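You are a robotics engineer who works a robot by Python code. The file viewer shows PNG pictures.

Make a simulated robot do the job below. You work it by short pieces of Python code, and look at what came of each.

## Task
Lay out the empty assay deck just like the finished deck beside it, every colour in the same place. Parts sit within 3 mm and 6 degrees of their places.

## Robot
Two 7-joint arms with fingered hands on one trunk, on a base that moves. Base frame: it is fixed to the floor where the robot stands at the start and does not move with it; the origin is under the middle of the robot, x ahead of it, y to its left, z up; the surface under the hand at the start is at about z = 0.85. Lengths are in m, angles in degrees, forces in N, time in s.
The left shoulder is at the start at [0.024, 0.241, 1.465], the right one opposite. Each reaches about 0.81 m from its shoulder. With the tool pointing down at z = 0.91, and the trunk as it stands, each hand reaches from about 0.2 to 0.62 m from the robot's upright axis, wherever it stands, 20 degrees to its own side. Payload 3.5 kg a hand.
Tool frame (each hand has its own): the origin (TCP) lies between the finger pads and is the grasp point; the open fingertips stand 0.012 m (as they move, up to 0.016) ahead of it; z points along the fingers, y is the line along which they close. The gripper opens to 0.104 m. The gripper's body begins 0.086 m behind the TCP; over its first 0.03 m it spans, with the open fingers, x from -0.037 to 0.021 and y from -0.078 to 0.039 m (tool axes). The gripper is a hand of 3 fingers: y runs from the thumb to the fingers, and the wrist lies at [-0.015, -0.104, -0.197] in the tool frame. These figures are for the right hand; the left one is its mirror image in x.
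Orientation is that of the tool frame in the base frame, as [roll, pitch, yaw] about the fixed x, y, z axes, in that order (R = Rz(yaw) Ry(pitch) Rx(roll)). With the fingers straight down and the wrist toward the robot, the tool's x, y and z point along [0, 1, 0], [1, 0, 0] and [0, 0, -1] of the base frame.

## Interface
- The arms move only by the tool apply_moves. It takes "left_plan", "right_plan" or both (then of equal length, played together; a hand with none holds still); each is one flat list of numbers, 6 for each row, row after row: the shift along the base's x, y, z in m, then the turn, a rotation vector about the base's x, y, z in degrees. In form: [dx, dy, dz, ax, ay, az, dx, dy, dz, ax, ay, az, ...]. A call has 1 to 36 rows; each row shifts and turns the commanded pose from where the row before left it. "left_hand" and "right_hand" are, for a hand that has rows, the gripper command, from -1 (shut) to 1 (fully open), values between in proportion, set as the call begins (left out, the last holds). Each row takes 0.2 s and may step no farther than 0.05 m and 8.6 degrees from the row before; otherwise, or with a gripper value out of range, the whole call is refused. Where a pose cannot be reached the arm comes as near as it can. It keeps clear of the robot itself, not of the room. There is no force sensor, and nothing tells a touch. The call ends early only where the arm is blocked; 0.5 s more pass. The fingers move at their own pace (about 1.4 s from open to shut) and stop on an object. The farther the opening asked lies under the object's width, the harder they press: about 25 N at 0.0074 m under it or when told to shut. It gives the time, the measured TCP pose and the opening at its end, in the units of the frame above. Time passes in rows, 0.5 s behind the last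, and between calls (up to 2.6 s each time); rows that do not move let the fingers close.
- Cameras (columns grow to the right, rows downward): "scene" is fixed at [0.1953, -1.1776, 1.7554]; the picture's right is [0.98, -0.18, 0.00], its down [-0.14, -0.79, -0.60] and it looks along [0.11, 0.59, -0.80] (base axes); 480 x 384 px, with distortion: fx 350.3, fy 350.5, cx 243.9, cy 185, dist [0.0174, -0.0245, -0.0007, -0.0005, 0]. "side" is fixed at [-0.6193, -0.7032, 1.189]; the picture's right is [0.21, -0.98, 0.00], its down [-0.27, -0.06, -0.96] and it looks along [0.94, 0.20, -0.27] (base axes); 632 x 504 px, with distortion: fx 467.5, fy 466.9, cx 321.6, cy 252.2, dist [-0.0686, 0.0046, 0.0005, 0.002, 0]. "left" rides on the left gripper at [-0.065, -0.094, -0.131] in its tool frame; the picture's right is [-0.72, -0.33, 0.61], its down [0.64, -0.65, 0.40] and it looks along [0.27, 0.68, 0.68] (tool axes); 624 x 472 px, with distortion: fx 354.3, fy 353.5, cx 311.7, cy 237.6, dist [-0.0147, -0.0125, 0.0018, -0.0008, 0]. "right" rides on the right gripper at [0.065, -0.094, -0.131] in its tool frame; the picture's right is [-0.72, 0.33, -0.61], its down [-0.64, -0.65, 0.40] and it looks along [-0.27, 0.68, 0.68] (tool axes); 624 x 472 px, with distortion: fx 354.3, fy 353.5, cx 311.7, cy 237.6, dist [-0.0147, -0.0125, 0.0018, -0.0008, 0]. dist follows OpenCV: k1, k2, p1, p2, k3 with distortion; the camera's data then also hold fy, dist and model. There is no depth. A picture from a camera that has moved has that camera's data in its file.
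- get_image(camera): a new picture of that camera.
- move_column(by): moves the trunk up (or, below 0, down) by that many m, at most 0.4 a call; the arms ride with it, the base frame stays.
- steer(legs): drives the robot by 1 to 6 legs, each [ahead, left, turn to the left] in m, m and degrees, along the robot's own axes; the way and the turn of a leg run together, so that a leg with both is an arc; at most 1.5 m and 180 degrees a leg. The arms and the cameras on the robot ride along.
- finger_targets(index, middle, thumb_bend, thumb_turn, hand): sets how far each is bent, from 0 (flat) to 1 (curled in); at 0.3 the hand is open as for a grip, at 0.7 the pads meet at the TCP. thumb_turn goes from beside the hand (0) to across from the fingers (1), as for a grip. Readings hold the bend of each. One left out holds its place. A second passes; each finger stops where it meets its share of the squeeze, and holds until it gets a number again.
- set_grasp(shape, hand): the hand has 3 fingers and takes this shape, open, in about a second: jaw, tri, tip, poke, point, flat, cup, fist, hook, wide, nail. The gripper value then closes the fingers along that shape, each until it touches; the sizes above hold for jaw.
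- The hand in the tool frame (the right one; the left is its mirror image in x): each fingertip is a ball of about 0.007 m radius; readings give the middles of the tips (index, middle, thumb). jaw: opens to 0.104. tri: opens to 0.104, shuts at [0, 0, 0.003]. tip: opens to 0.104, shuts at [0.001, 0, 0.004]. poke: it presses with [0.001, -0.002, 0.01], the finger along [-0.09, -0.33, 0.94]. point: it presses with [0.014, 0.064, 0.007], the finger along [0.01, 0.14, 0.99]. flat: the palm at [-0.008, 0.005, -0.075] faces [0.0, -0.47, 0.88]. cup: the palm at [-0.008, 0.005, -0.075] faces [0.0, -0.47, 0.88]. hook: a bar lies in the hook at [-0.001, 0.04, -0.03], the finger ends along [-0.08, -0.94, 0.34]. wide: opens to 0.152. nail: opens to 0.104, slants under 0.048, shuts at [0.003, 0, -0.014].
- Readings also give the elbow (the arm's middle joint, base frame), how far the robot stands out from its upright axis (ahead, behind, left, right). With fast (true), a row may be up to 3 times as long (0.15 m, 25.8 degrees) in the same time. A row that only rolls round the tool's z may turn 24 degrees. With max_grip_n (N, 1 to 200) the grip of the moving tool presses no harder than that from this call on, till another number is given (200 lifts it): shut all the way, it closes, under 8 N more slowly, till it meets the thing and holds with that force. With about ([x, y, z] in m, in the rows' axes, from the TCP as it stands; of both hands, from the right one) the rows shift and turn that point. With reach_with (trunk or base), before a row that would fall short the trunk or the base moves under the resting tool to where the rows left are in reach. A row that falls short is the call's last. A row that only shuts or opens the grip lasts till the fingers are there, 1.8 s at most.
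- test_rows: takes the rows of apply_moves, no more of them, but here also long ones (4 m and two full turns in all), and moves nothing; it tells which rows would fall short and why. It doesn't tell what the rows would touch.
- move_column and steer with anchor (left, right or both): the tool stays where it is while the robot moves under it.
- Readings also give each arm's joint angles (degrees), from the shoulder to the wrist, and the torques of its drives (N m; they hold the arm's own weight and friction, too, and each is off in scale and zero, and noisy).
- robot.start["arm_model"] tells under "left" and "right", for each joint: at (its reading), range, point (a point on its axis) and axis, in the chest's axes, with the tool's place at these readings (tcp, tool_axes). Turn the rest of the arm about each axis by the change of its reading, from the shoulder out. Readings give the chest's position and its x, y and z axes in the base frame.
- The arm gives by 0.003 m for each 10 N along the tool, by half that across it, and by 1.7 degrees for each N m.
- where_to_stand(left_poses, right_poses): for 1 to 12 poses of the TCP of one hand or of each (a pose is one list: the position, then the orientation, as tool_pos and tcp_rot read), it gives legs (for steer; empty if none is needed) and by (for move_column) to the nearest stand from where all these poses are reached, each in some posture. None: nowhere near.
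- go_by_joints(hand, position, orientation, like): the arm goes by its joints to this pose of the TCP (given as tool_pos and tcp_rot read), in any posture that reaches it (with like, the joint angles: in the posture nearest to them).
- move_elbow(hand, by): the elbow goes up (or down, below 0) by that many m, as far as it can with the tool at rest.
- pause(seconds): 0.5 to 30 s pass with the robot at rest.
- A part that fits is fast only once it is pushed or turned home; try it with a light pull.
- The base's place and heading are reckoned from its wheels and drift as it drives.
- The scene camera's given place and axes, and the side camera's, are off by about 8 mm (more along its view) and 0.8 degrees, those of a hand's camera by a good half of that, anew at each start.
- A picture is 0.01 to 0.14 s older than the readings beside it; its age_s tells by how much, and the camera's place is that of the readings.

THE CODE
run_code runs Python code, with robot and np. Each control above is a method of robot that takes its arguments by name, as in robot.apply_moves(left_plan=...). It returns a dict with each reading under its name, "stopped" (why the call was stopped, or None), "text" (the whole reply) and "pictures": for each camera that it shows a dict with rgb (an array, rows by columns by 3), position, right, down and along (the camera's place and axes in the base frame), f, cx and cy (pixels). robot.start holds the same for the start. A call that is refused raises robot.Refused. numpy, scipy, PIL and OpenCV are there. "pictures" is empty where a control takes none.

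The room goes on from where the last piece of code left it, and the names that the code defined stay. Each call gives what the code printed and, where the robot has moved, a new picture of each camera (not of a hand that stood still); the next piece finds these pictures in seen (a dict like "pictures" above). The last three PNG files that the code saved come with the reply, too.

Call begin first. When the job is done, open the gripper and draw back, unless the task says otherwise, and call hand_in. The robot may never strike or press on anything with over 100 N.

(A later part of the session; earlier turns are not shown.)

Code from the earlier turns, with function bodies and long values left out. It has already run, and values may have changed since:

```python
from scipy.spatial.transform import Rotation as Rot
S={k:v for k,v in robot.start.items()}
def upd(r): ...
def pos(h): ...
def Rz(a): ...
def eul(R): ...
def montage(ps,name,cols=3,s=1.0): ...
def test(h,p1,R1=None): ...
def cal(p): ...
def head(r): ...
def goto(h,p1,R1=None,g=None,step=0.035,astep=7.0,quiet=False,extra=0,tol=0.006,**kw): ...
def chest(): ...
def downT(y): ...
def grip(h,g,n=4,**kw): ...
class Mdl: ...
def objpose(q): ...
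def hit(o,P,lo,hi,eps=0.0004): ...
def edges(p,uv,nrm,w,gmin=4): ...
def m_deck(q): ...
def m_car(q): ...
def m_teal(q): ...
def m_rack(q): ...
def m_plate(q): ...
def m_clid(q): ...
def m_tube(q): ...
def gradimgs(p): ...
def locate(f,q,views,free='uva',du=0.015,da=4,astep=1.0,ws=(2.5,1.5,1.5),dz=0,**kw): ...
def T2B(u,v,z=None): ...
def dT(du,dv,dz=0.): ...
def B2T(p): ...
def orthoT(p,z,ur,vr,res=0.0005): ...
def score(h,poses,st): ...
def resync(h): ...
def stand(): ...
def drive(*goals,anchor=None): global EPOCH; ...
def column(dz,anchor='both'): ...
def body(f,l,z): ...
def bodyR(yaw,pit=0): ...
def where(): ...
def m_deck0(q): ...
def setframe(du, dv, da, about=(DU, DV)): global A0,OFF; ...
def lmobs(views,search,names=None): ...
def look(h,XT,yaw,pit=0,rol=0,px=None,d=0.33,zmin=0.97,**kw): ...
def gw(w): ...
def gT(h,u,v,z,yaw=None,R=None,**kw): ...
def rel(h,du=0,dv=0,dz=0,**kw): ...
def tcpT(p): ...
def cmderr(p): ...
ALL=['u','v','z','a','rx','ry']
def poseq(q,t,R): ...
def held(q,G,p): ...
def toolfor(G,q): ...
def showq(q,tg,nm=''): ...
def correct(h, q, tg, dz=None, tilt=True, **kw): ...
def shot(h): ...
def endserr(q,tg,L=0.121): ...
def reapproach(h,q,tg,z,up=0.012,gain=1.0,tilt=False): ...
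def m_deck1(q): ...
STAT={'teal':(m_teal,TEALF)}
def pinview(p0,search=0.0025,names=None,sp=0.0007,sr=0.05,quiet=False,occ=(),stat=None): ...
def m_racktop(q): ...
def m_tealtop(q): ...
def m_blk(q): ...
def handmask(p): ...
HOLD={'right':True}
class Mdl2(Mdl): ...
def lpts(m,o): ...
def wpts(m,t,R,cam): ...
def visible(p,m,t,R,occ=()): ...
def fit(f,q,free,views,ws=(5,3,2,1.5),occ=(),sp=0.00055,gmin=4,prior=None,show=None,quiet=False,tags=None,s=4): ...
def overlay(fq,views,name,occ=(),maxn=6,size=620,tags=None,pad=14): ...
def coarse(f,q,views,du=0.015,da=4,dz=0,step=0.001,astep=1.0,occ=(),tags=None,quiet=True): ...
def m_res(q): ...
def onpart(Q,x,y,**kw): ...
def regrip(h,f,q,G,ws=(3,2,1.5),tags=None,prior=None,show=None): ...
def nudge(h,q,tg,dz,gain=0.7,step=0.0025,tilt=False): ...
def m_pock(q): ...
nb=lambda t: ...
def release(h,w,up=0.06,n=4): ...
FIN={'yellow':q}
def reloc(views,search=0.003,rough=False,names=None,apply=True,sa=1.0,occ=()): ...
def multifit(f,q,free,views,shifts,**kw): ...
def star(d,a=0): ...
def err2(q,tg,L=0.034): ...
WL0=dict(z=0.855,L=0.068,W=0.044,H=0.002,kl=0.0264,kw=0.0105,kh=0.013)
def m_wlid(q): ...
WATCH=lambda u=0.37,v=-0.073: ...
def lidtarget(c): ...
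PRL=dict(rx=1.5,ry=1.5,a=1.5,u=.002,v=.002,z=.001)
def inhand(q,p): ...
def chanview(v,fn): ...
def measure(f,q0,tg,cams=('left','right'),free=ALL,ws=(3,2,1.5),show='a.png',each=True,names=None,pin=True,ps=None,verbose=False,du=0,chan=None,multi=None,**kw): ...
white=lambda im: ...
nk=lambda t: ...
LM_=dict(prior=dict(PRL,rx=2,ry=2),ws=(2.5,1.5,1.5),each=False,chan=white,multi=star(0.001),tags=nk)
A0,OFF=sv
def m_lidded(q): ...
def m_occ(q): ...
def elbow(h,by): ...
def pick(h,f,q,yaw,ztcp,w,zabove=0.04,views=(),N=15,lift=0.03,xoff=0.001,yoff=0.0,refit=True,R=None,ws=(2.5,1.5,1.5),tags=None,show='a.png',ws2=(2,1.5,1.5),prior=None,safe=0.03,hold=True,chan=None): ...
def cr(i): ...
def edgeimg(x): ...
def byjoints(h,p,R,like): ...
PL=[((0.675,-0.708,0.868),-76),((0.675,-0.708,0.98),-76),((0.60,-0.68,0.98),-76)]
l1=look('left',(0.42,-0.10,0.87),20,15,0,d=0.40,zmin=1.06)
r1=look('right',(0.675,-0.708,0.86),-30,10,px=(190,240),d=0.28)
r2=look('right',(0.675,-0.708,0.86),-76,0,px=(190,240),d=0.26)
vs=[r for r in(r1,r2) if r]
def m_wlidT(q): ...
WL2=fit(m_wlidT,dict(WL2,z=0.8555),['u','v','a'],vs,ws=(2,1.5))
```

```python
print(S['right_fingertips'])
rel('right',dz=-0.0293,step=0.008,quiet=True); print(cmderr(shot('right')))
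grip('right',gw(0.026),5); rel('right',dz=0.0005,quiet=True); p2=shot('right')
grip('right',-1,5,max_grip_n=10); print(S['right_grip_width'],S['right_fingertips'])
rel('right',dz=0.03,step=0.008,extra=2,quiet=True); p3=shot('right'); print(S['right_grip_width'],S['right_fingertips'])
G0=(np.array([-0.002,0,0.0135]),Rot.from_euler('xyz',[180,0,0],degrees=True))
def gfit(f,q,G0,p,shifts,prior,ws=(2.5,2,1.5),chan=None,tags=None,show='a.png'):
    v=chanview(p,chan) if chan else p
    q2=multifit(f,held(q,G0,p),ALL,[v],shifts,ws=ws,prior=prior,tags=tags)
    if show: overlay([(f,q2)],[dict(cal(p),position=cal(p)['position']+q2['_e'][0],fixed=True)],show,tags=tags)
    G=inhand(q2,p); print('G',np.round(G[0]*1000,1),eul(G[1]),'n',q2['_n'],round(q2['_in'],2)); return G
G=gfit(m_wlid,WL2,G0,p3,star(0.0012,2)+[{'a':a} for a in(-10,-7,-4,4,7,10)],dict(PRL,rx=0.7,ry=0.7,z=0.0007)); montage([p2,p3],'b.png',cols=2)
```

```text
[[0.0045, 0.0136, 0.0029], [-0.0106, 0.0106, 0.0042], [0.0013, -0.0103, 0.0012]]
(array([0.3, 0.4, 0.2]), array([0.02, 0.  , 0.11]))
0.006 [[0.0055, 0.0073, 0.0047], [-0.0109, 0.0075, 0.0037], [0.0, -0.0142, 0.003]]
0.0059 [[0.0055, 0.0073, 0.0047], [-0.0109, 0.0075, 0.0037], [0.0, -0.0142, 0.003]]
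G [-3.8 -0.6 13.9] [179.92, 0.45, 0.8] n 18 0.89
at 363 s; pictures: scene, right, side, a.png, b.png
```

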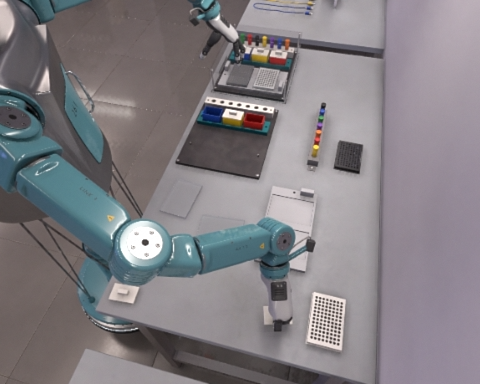

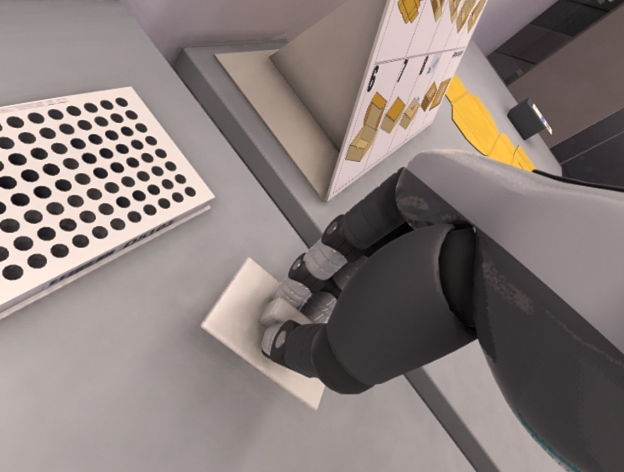

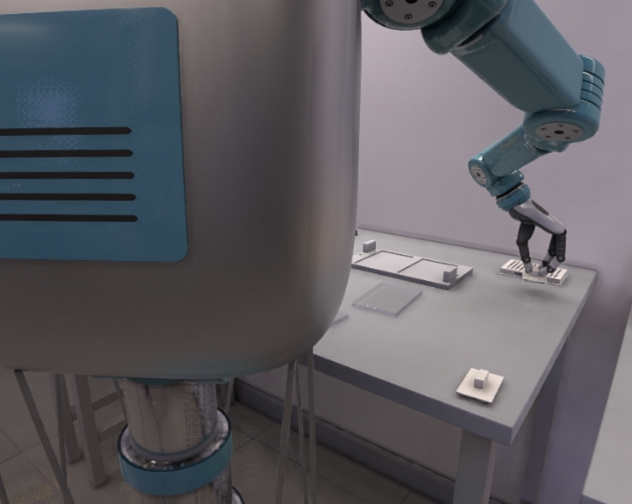

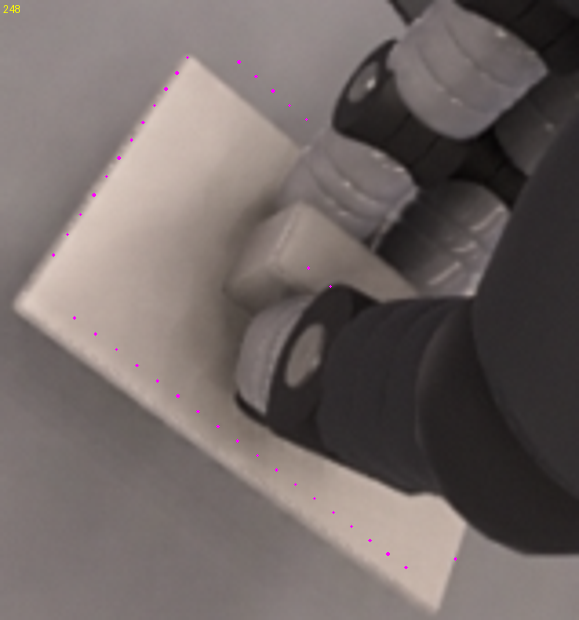

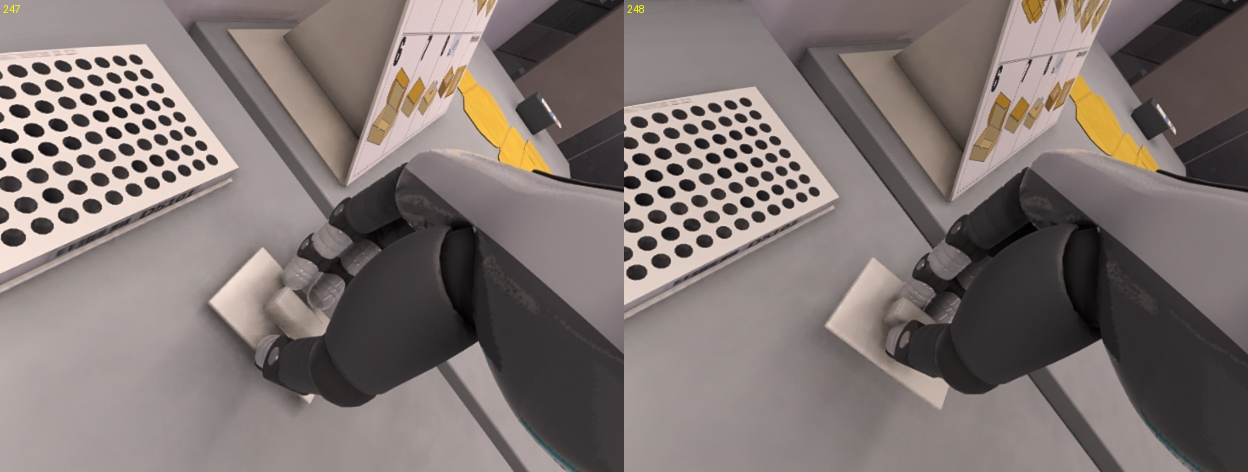

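```python
def tipy(p): t=p['tips']; return 0.25*(t[0,1]+t[1,1])+0.5*t[2,1]
PRG=dict(PRL,rx=0.7,ry=0.7,z=0.0007)
def lidG(p,a0):
    G0=(np.array([-0.002,tipy(p),0.0135]),Rot.from_euler('xyz',[180,0,a0],degrees=True)); return gfit(m_wlid,WL0|{'a':0},G0,p,star(0.0012,2),PRG,chan=white,tags=nk,show='b.png')
G=lidG(p3,0)
rel('right',dz=0.09,step=0.025,quiet=True)
gT('right',0.60,-0.60,1.0,0,quiet=True); gT('right',0.52,-0.62,1.0,70,quiet=True)
goto('left',body(0.40,0.20,1.12),bodyR(-25,-10),quiet=True)
drive((0.0,0.03,22)); where()
l1=look('left',(0.42,-0.073,0.88),-25,10,0,px=(470,190),d=0.42,zmin=1.04)
rr=shot('right'); reloc([l1,rr],rough=True)
```

```text
G [-3.9 -4.  14.2] [179.43, 0.41, 0.73] n 36 0.97
stand [ 2.000e-03  2.900e-02  2.171e+01 -1.400e-01] 
left [0.3019 0.3631 1.1206] yaw -3.3 [80.1, 72.9, -82.9, 141.3, 47.5, -57.4, 54.2] elbow [-0.04  0.57  1.3 ] w 0.1037
right [ 0.4879 -0.21    1.0002] yaw 57.0 [48.4, 95.0, -73.7, 115.2, 96.9, -27.6, -24.2] elbow [ 0.25 -0.46  1.33] w 0.0045
rough 0.0 0.0045 0.0
reloc [ 0.1   0.58 -0.19] +- [0.43 0.43 0.03] 0fFR:0.2 0eFL:0.3 0fNR:1.2 0eNL:1.0 0pF3:1.1 0eFR:1.4 1pF3:1.4 edges 678 0.24 e [-0.6  0.9  0.9  0.6 -0.9  0.5]
at 377 s; pictures: scene, right, left, side, b.png
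```

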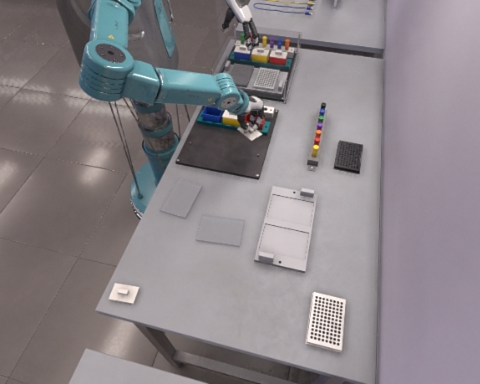

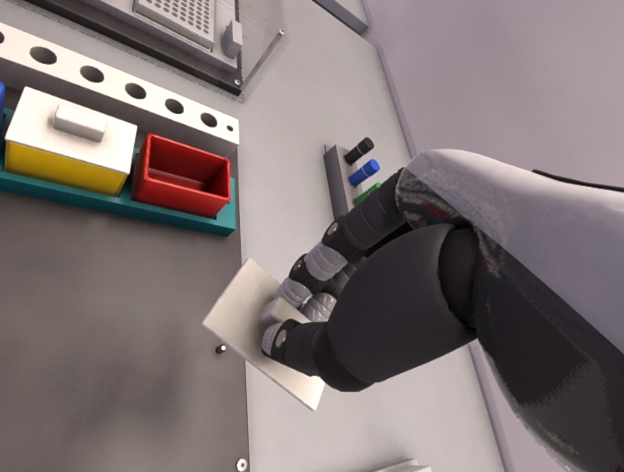

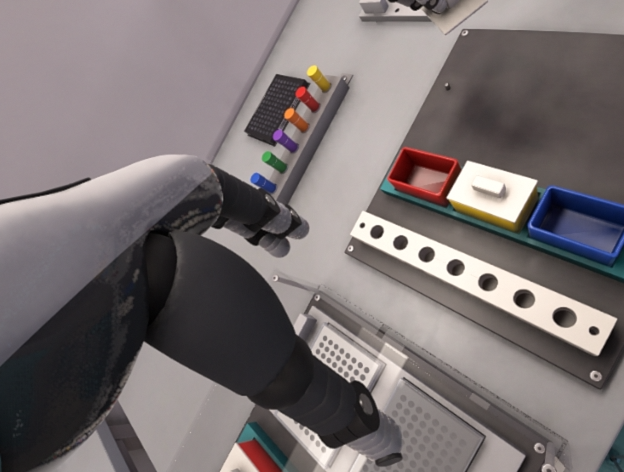

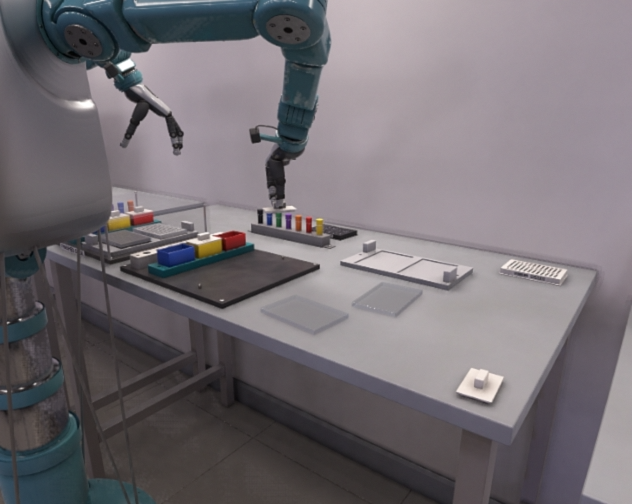

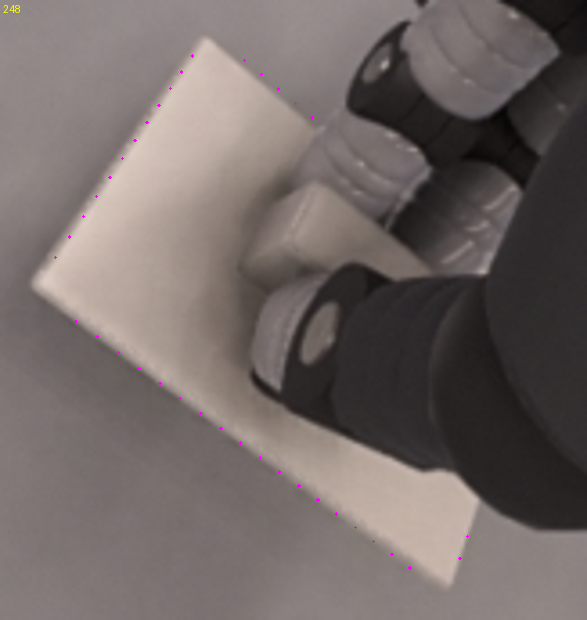

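```python
import inspect
print(stand(), G, HOLD)
print(LM_)
```

```text
[ 1.64030222e-03  2.33377596e-02  2.18986728e+01 -1.40600000e-01] (array([-0.00389623, -0.00401921,  0.01415534]), Rotation.from_matrix(array([[ 0.99989325,  0.01276824, -0.00710418],
                            [ 0.01269671, -0.99986914, -0.01002452],
                            [-0.00723125,  0.00993325, -0.99992452]]))) {'right': False}
{'prior': {'rx': 2, 'ry': 2, 'a': 1.5, 'u': 0.002, 'v': 0.002, 'z': 0.001}, 'ws': (2.5, 1.5, 1.5), 'each': False, 'chan': <function <lambda> at 0x7f1c12ae00e0>, 'multi': [{}, {'u': -0.001}, {'u': 0.001}, {'v': -0.001}, {'v': 0.001}], 'tags': <function <lambda> at 0x7f1c12ae0680>}
at 377 s; pictures: none, as the robot has not moved
```

```python
TG=lidtarget('red'); TG['a']+=180; print(TG)
p,R=toolfor(G,dict(TG,z=0.945)); print(B2T(p), (Rz(-A0)*R).as_euler('xyz',degrees=True)); print(test('right',p,R))
r=goto('right',[p[0],p[1],0.99],R)
r=goto('right',p,R,step=0.02)
pp=shot('right'); G=gfit(m_wlid,WL0|{'a':0},G,pp,star(0.0012,2),PRG,chan=white,tags=nk,show='b.png')
p,R=toolfor(G,dict(TG,z=0.923)); r=goto('right',p,R,step=0.008,extra=1)
q=measure(m_wlid,dict(TG,z=0.923),TG,**LM_)
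```

```text
{'z': 0.911, 'L': 0.068, 'W': 0.0443, 'H': 0.0015, 'kl': 0.0265, 'kw': 0.011, 'kh': 0.013, 'u': np.float64(0.4697116754677513), 'v': np.float64(-0.07307195100363749), 'a': np.float64(180.96990260262112), 'rx': 0, 'ry': 0}
[ 0.46559349 -0.06903154  0.9590863 ] [-179.42561343    0.40704311 -178.29849273]
every row is in reach
right err mm [-1.8  1.5  0.2] deg [-0.08  0.15  0.3 ] w 0.0043
right err mm [-0.5  1.9  0.7] deg [-0.17  0.19  0.1 ] w 0.0048
G [-2.4 -4.6 15.4] [-177.83, 0.54, 2.34] n 39 1.0
right err mm [-0.6  2.5  0.3] deg [-0.29 -0.08 -0.19] w 0.0048
fit n67 0.99 off mm: du -0.74 dv 2.46 dz 11.87  da -0.69 rx 2.45 ry 0.15
at 381 s; pictures: scene, right, side, b.png, a.png
```

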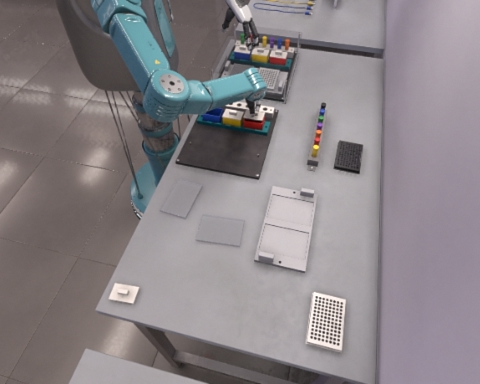

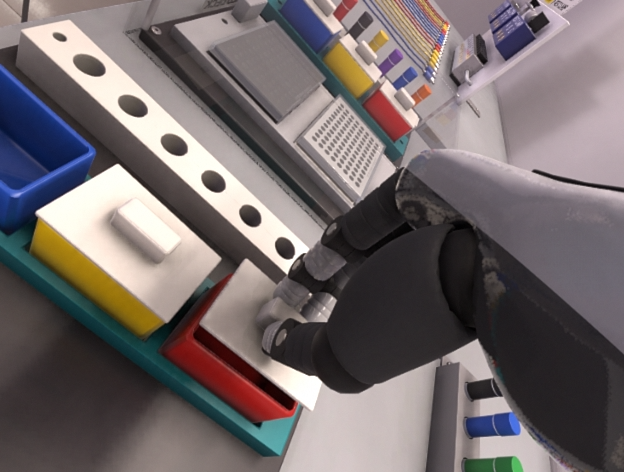

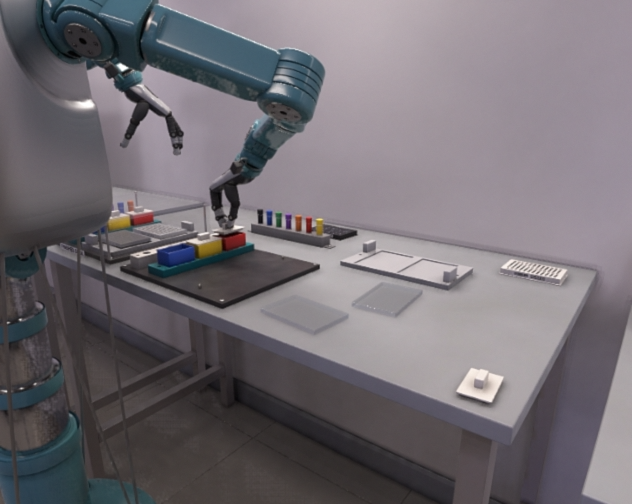

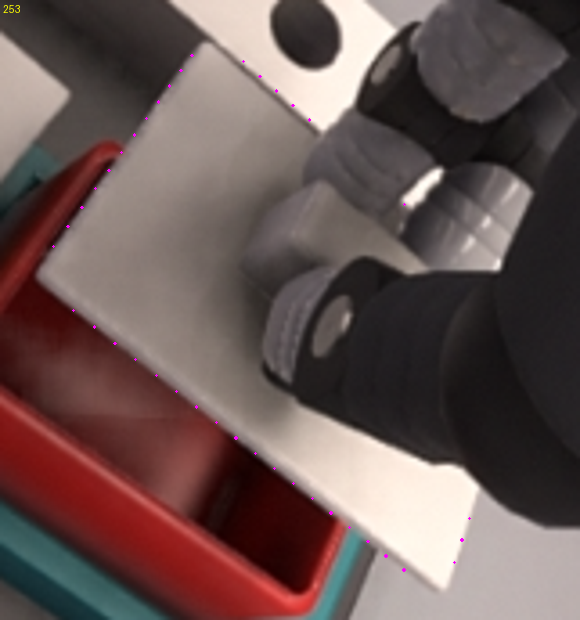

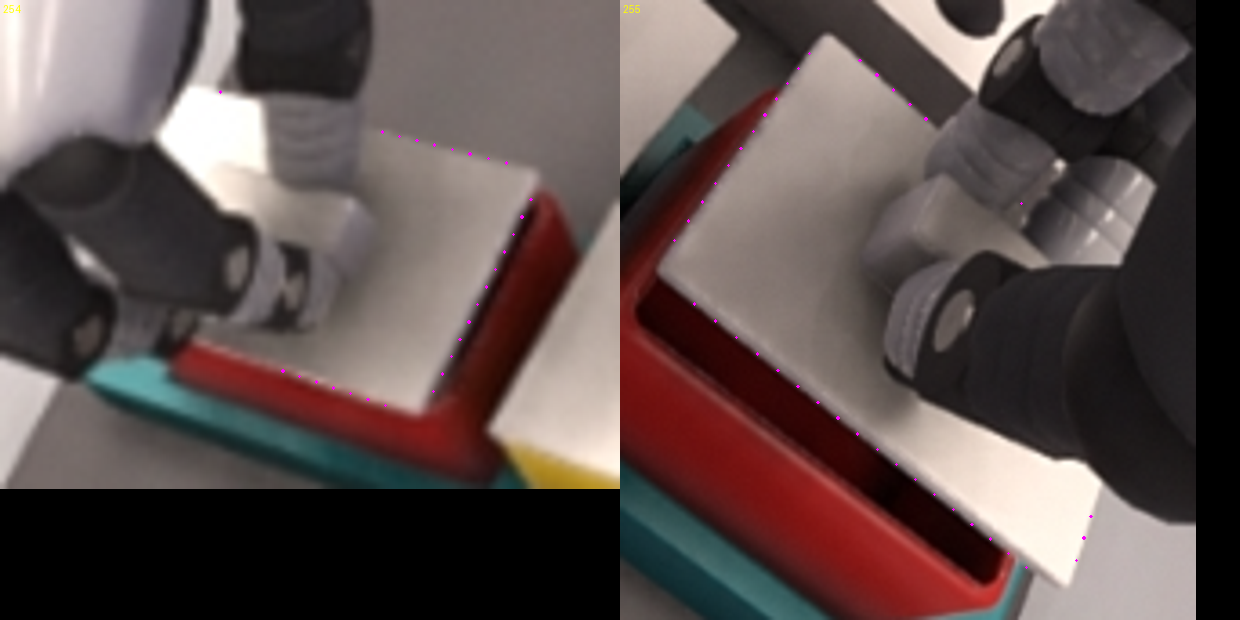

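```python
q1=nudge('right',q,TG,-0.005,gain=0.8,tilt=True)
q=measure(m_wlid,q1,TG,**LM_); print(cmderr(q['_v'][1]) if 'tp' in q['_v'][1] else '')
```

```text
fit n68 0.99 off mm: du 0.48 dv -0.29 dz 6.80  da 0.06 rx -0.16 ry 0.13
(array([1.7, 5.4, 0.5]), array([0.24, 0.09, 0.07]))
at 382 s; pictures: scene, right, side, a.png
```

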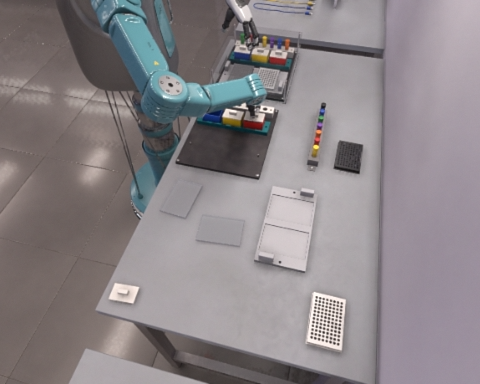

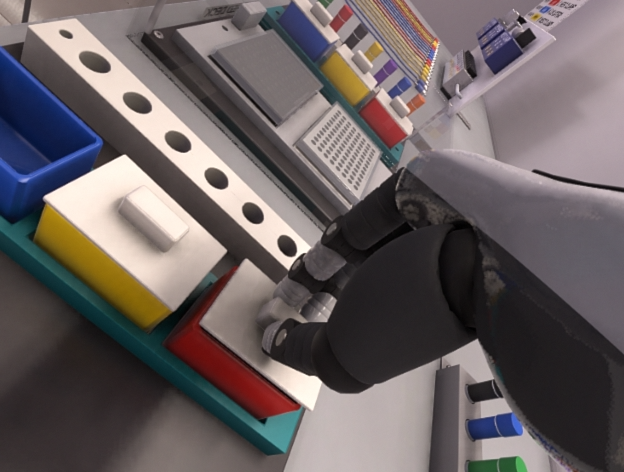

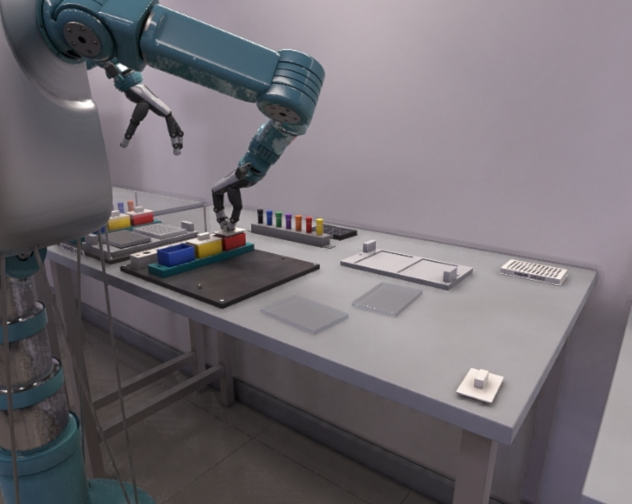

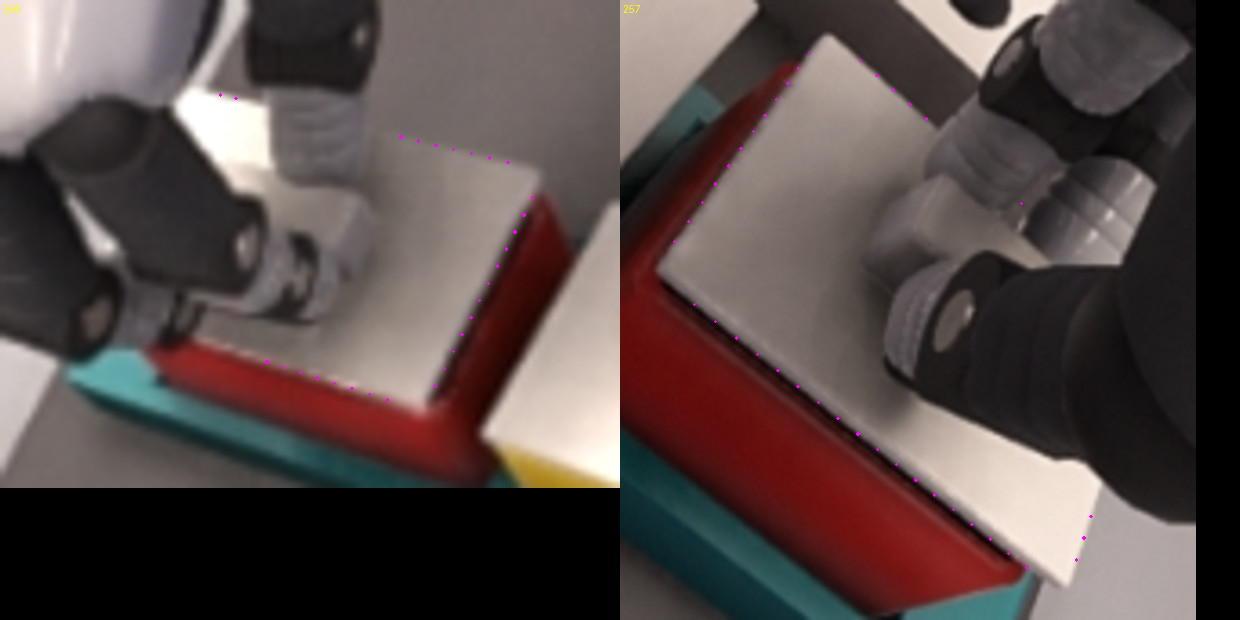

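```python
q1=nudge('right',q,TG,-0.0058,gain=0.5)
ps=[shot('left'),shot('right')]; print(cmderr(ps[1]))
q=measure(m_wlid,q1,TG,ps=ps,**LM_)
```

```text
(array([-1.1,  1.4,  2.2]), array([-0.07, -0.22,  0.04]))
fit n67 1.00 off mm: du 1.10 dv 0.27 dz 3.30  da -1.54 rx -0.68 ry 3.89
at 382 s; pictures: scene, right, side, a.png
```

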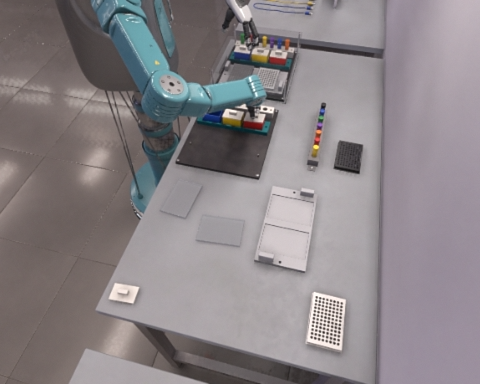

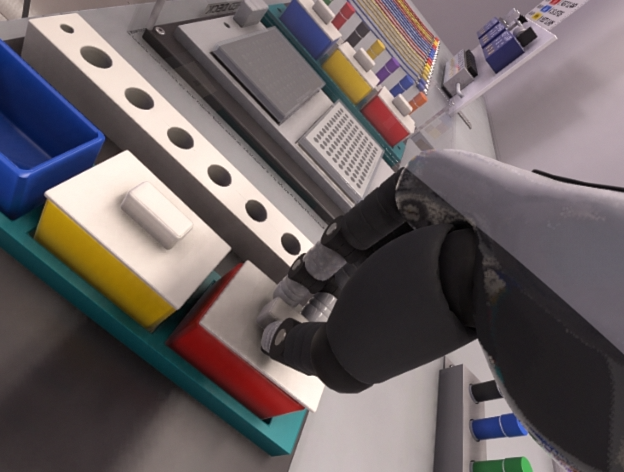

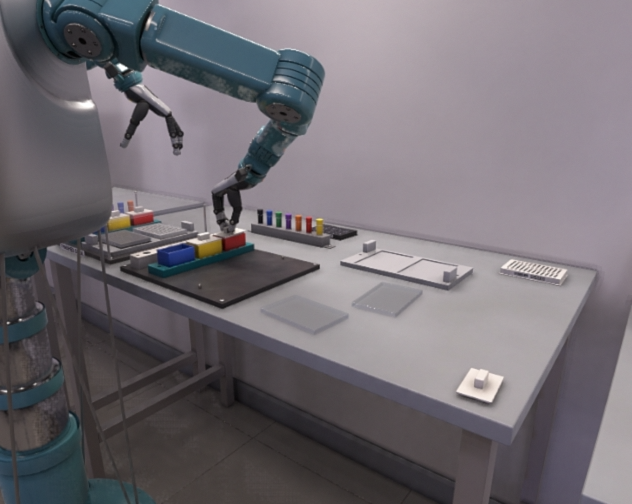

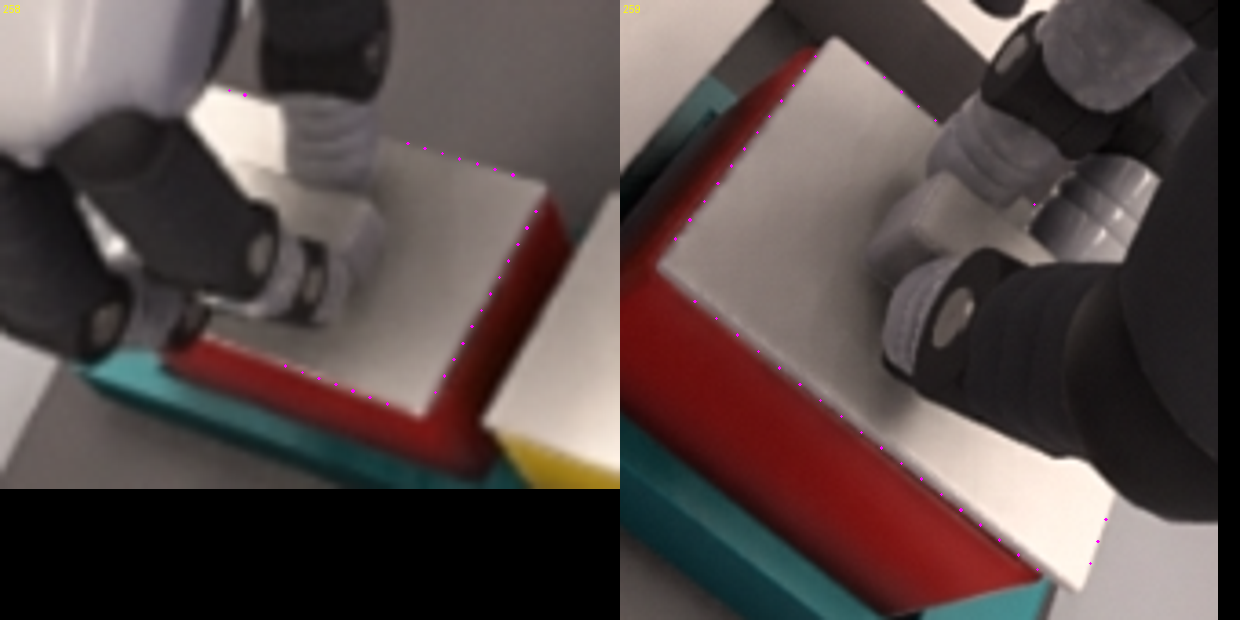

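```python
t=dict(TG,u=TG['u']-0.0004)
rel('right',dz=0.003,step=0.002,quiet=True)
q1=nudge('right',dict(q,z=q['z']+0.001),t,0.0,gain=1.0)
ps=[shot('left'),shot('right')]; print(cmderr(ps[1]))
q=measure(m_wlid,q1,TG,ps=ps,**LM_)
```

```text
(array([-1.5,  1.3,  1.2]), array([-0.11, -0.22, -0.03]))
fit n67 1.00 off mm: du -1.18 dv -0.18 dz 5.09  da -0.15 rx -0.76 ry 2.02
at 384 s; pictures: scene, side, a.png
```

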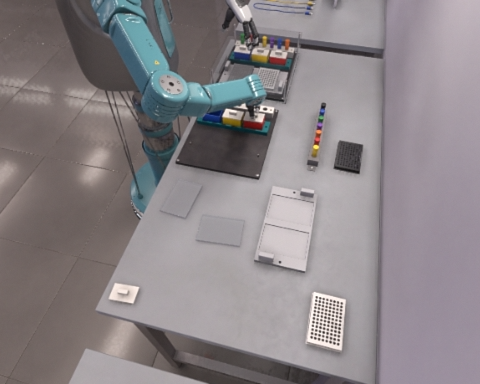

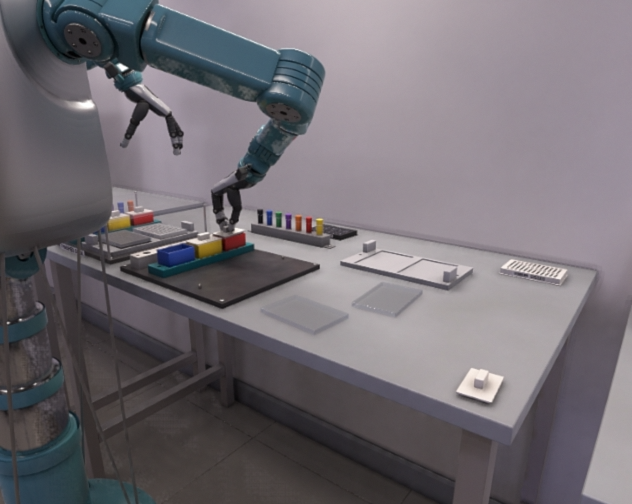

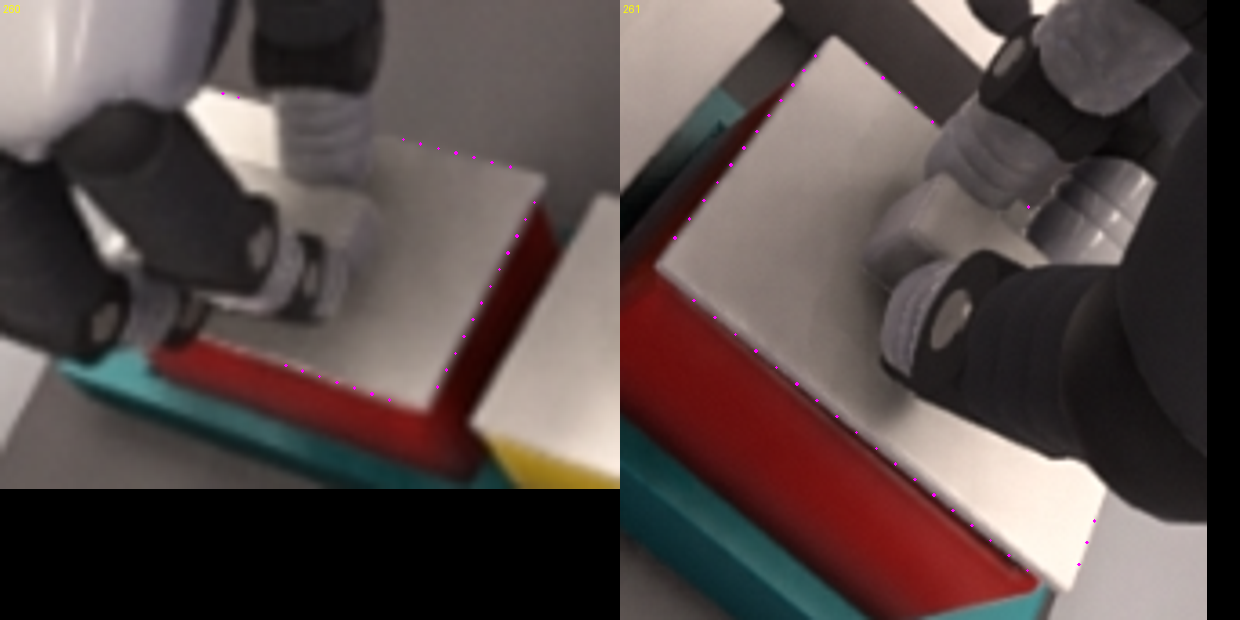

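```python
rel('right',du=0.0004,dz=-0.0045,step=0.002,quiet=True,extra=1)
ps=[shot('left'),shot('right')]; print(cmderr(ps[1]))
q=measure(m_wlid,dict(q,z=q['z']-0.004,u=q['u']+0.0005,ry=1),TG,ps=ps,**LM_)
```

```text
(array([-1.1,  0.9,  1.4]), array([-0.05, -0.14, -0.11]))
fit n66 1.00 off mm: du -0.58 dv -0.23 dz 1.14  da 1.15 rx -0.62 ry 0.27
at 385 s; pictures: scene, right, side, a.png
```

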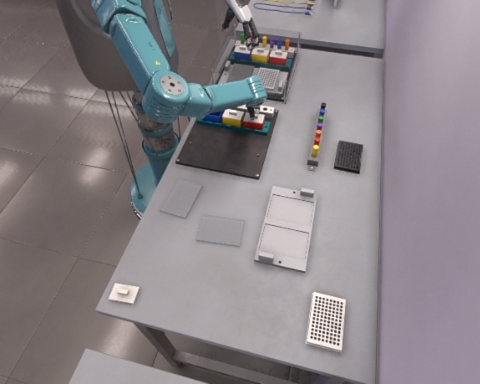

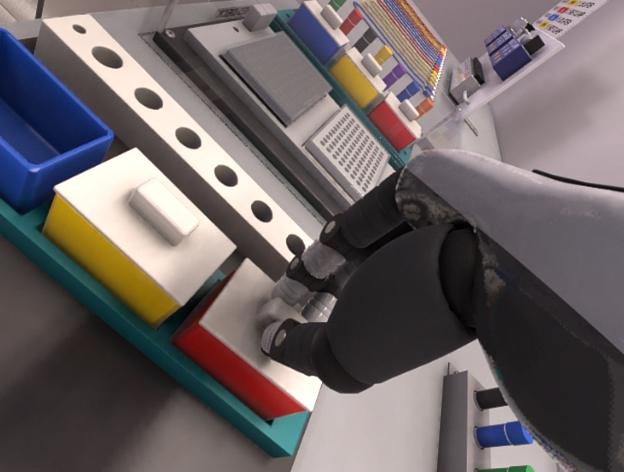

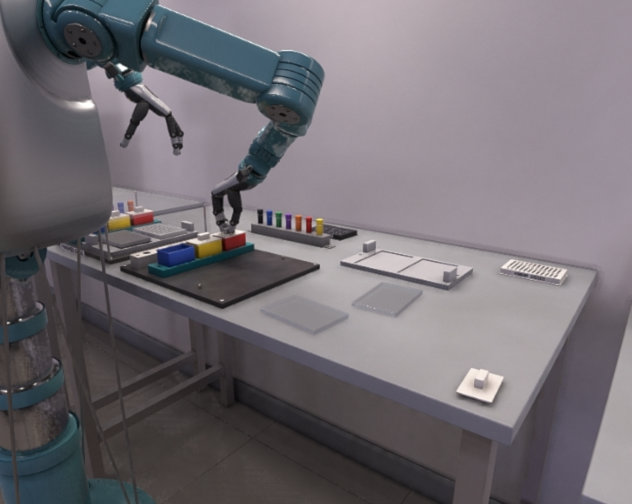

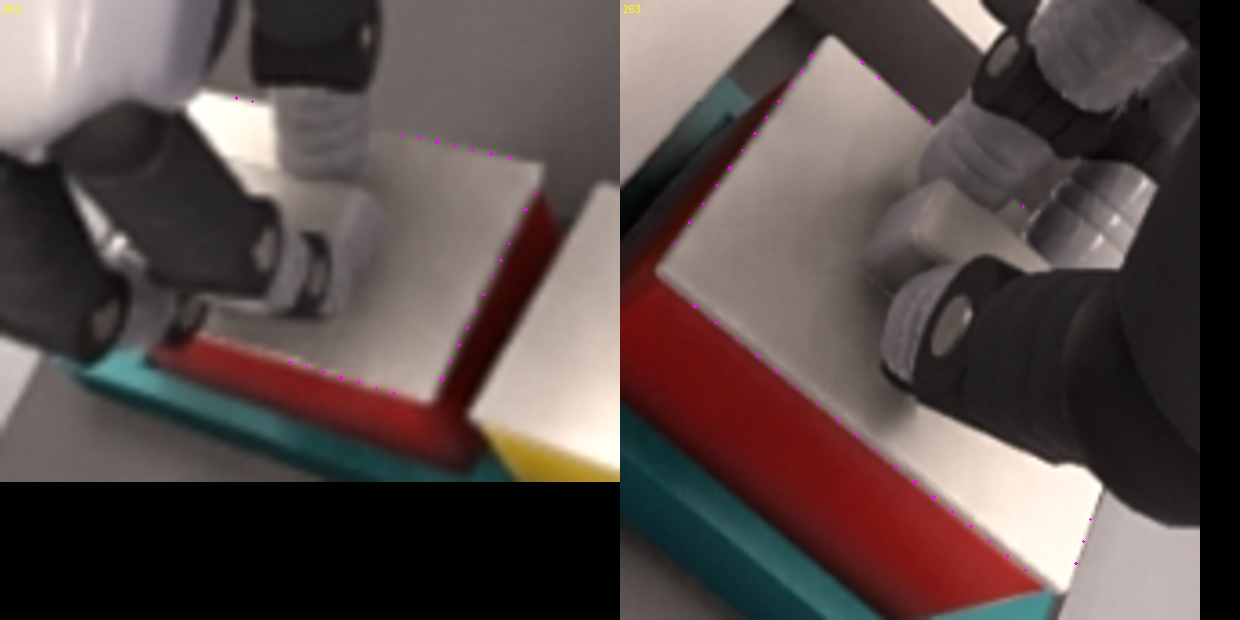

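```python
release('right',0.028,0.05)
q=measure(m_wlid,q,TG,**LM_)
FIN['lid_red']={k:q[k] for k in ALL}
STAT['red']=(m_occ,dict(u=q['u'],v=q['v'],z=0.867,a=0,L=0.068,W=0.044,H=0.052))
```

```text
fit n100 1.00 off mm: du -0.19 dv 0.48 dz 0.70  da -0.82 rx 0.04 ry 0.59
at 389 s; pictures: scene, right, side, a.png
```

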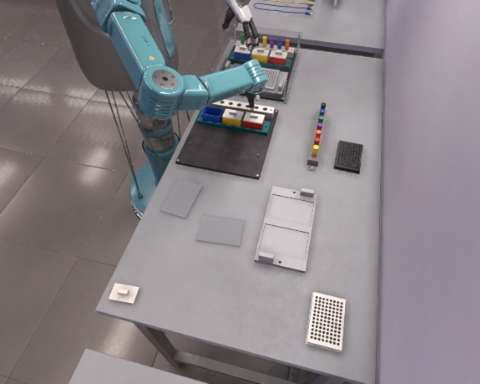

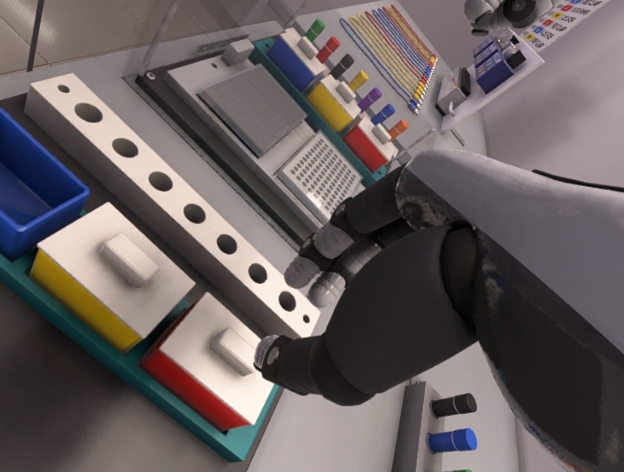

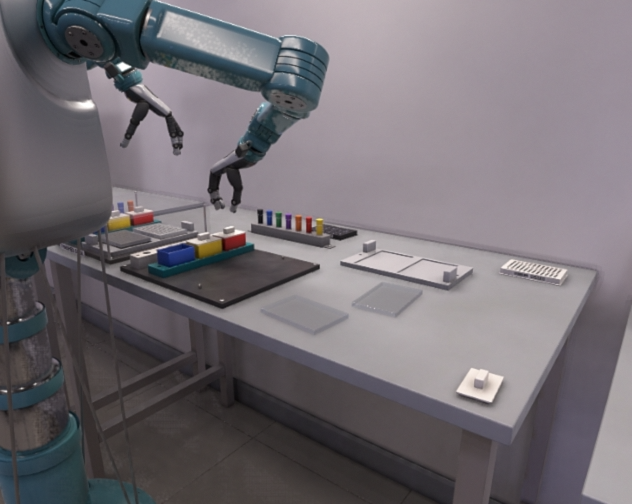

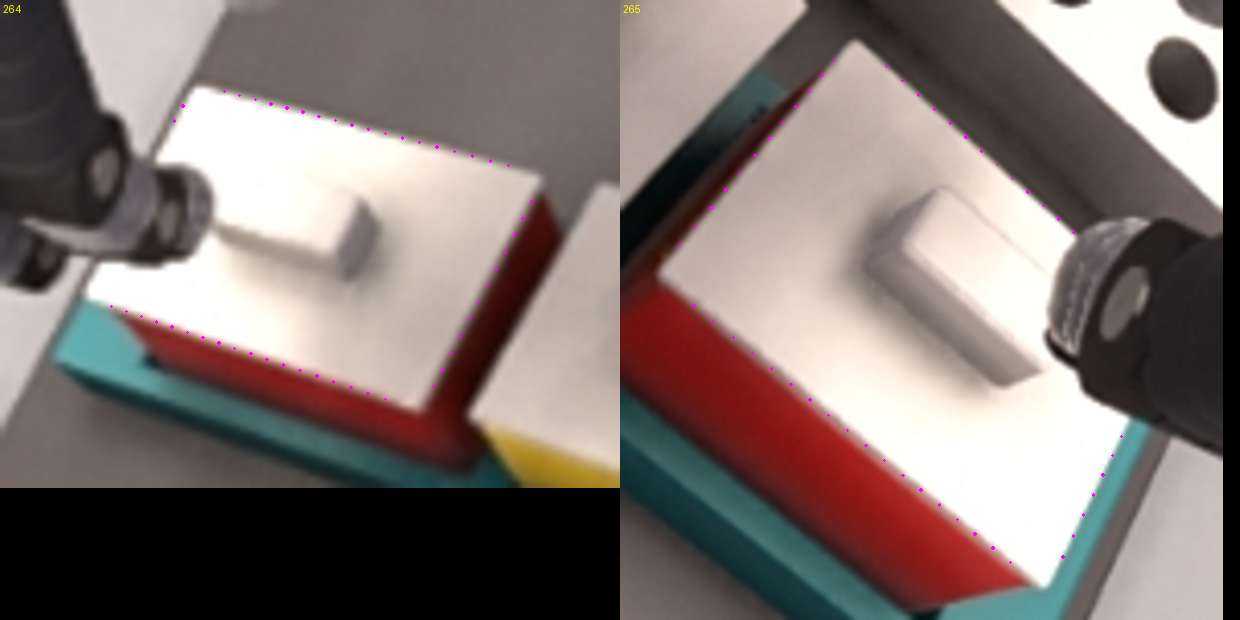

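```python
print(S['right_joints'] if 'right_joints' in S else [k for k in S])
for st in [(0,-0.45,10,-0.14),(0,-0.45,0,-0.14),(0,-0.40,0,-0.14),(0,-0.45,20,-0.14),(0,-0.50,20,-0.14)]:
    print(st,score('right',[((0.28,-0.74,0.868),90),((0.28,-0.74,0.95),90)],st))
r=gT('right',0.46,-0.20,1.02,60,g=gw(0.03))
print(B2T(pos('left')))
```

```text
['stopped', 'text', 'time_s', 'left_tool_pos', 'left_tcp_rot', 'left_grip_width', 'left_shape', 'left_bend', 'left_fingertips', 'left_joint angles', 'left_joint torques', 'left_elbow', 'right_tool_pos', 'right_tcp_rot', 'right_grip_width', 'right_shape', 'right_bend', 'right_fingertips', 'right_joint angles', 'right_joint torques', 'right_elbow', 'trunk travel left (down, up)', 'robot x, y, heading', 'stands out', 'chest position', 'chest axes', 'pictures', 'arm_model', 'taken', "left joints allow a turn about the tool's z of", "right joints allow a turn about the tool's z of", 'right hand out of reach, approached as far as the arm can']
(0, -0.45, 10, -0.14) [35. 23.]
(0, -0.45, 0, -0.14) [42. 29.]
(0, -0.4, 0, -0.14) [48. 35.]
(0, -0.45, 20, -0.14) [31. 18.]
(0, -0.5, 20, -0.14) [26. 13.]
right err mm [-1.4  0.1  2. ] deg [-0.18 -0.26 -0.  ] w 0.0298
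[0.37194287 0.07441354 1.1128    ]
at 391 s; pictures: scene, right, side
```

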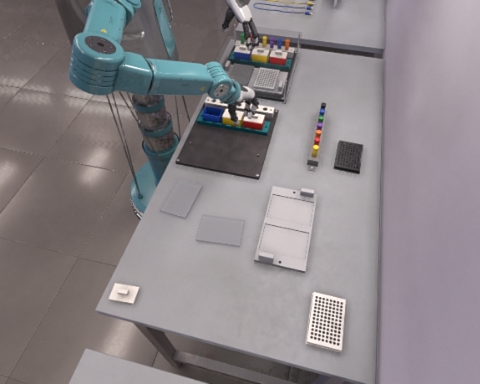

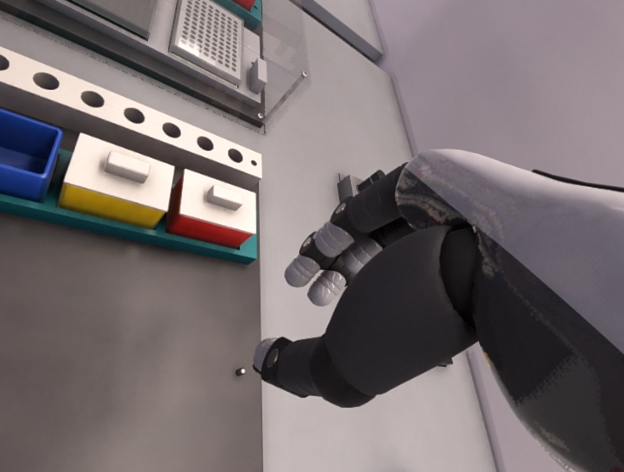

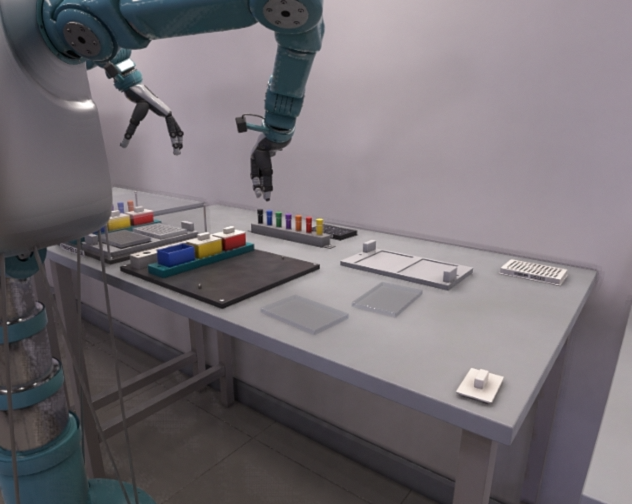

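```python
print(S['right_joint angles'])
r=gT('right',0.44,-0.20,0.99,50)
drive((0,-0.43,10))
pl=look('left',(0.39,-0.14,0.87),-15,10,0,px=(440,210),d=0.42,zmin=1.04)
reloc([pl],rough=True)
print(B2T(pos('right')),S['right_joint angles'])
```

```text
[44.1, 99.2, -68.6, 123.1, 93.8, -27.6, -20.3]
right err mm [-1.6  0.5  1.2] deg [-0.04  0.09  0.3 ] w 0.0298
stand [ 3.0000e-03 -4.4000e-01  1.0499e+01 -1.4100e-01] 
rough 0.0 -0.003 0.5
reloc [-0.84 -0.15 -0.37] +- [0.61 0.6  0.04] 0eFL:0.1 0eNL:0.2 0pN3:0.6 0pF3:0.4 0eFR:0.4 edges 329 0.26 e [ 0.  -0.   1.2]
[ 0.38241457 -0.74156369  0.9903    ] [41.9, 99.5, -75.1, 128.5, 60.1, -21.3, 16.8]
at 398 s; pictures: scene, right, left, side
```

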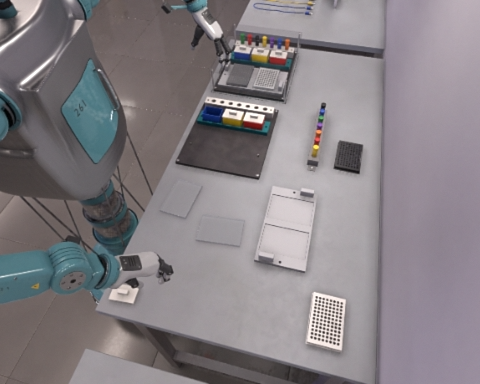

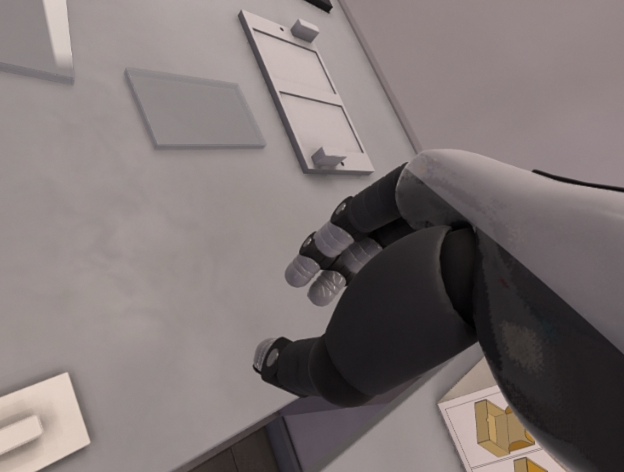

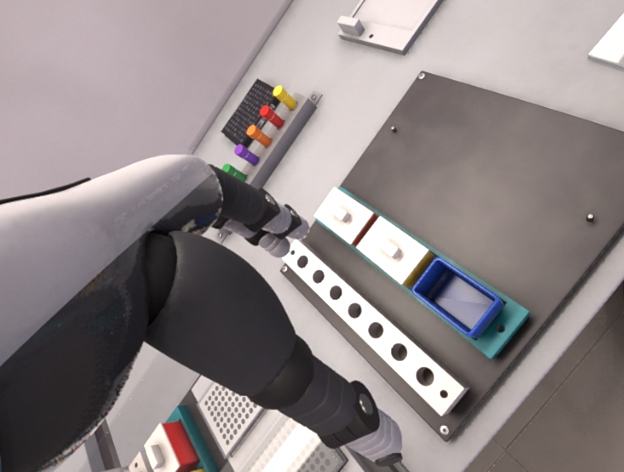

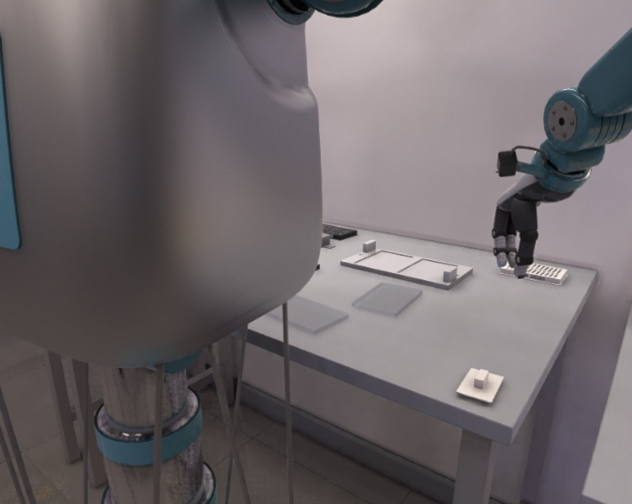

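```python
r=goto('left',body(0.40,0.20,1.12),bodyR(-25,-10))
r=gT('right',0.335,-0.78,0.96,80,extra=1)
pr=shot('right')
q=locate(m_wlidT,dict(WL0,u=0.28,v=-0.74,z=0.8555,a=0,rx=0,ry=0),[pr],du=0.02,da=10,tags=nk,show='a.png'); print(q['u'],q['v'],q['a'],q['_n'],q['_in'])
```

```text
left err mm [-0.9  2.   1.5] deg [0.05 0.22 0.1 ] w 0.1037
right err mm [-1.5  0.7 -0.5] deg [ 0.    0.36 -0.03] w 0.0299
u=281.29(0.55) v=-746.03(0.56) a=4.38(0.14) | n=52/52 in=1.00 med=0.08 emax=0.4
0.28128622394867164 -0.746034795410019 4.3830565991517005 52 1.0
at 402 s; pictures: scene, right, left, side, a.png
```

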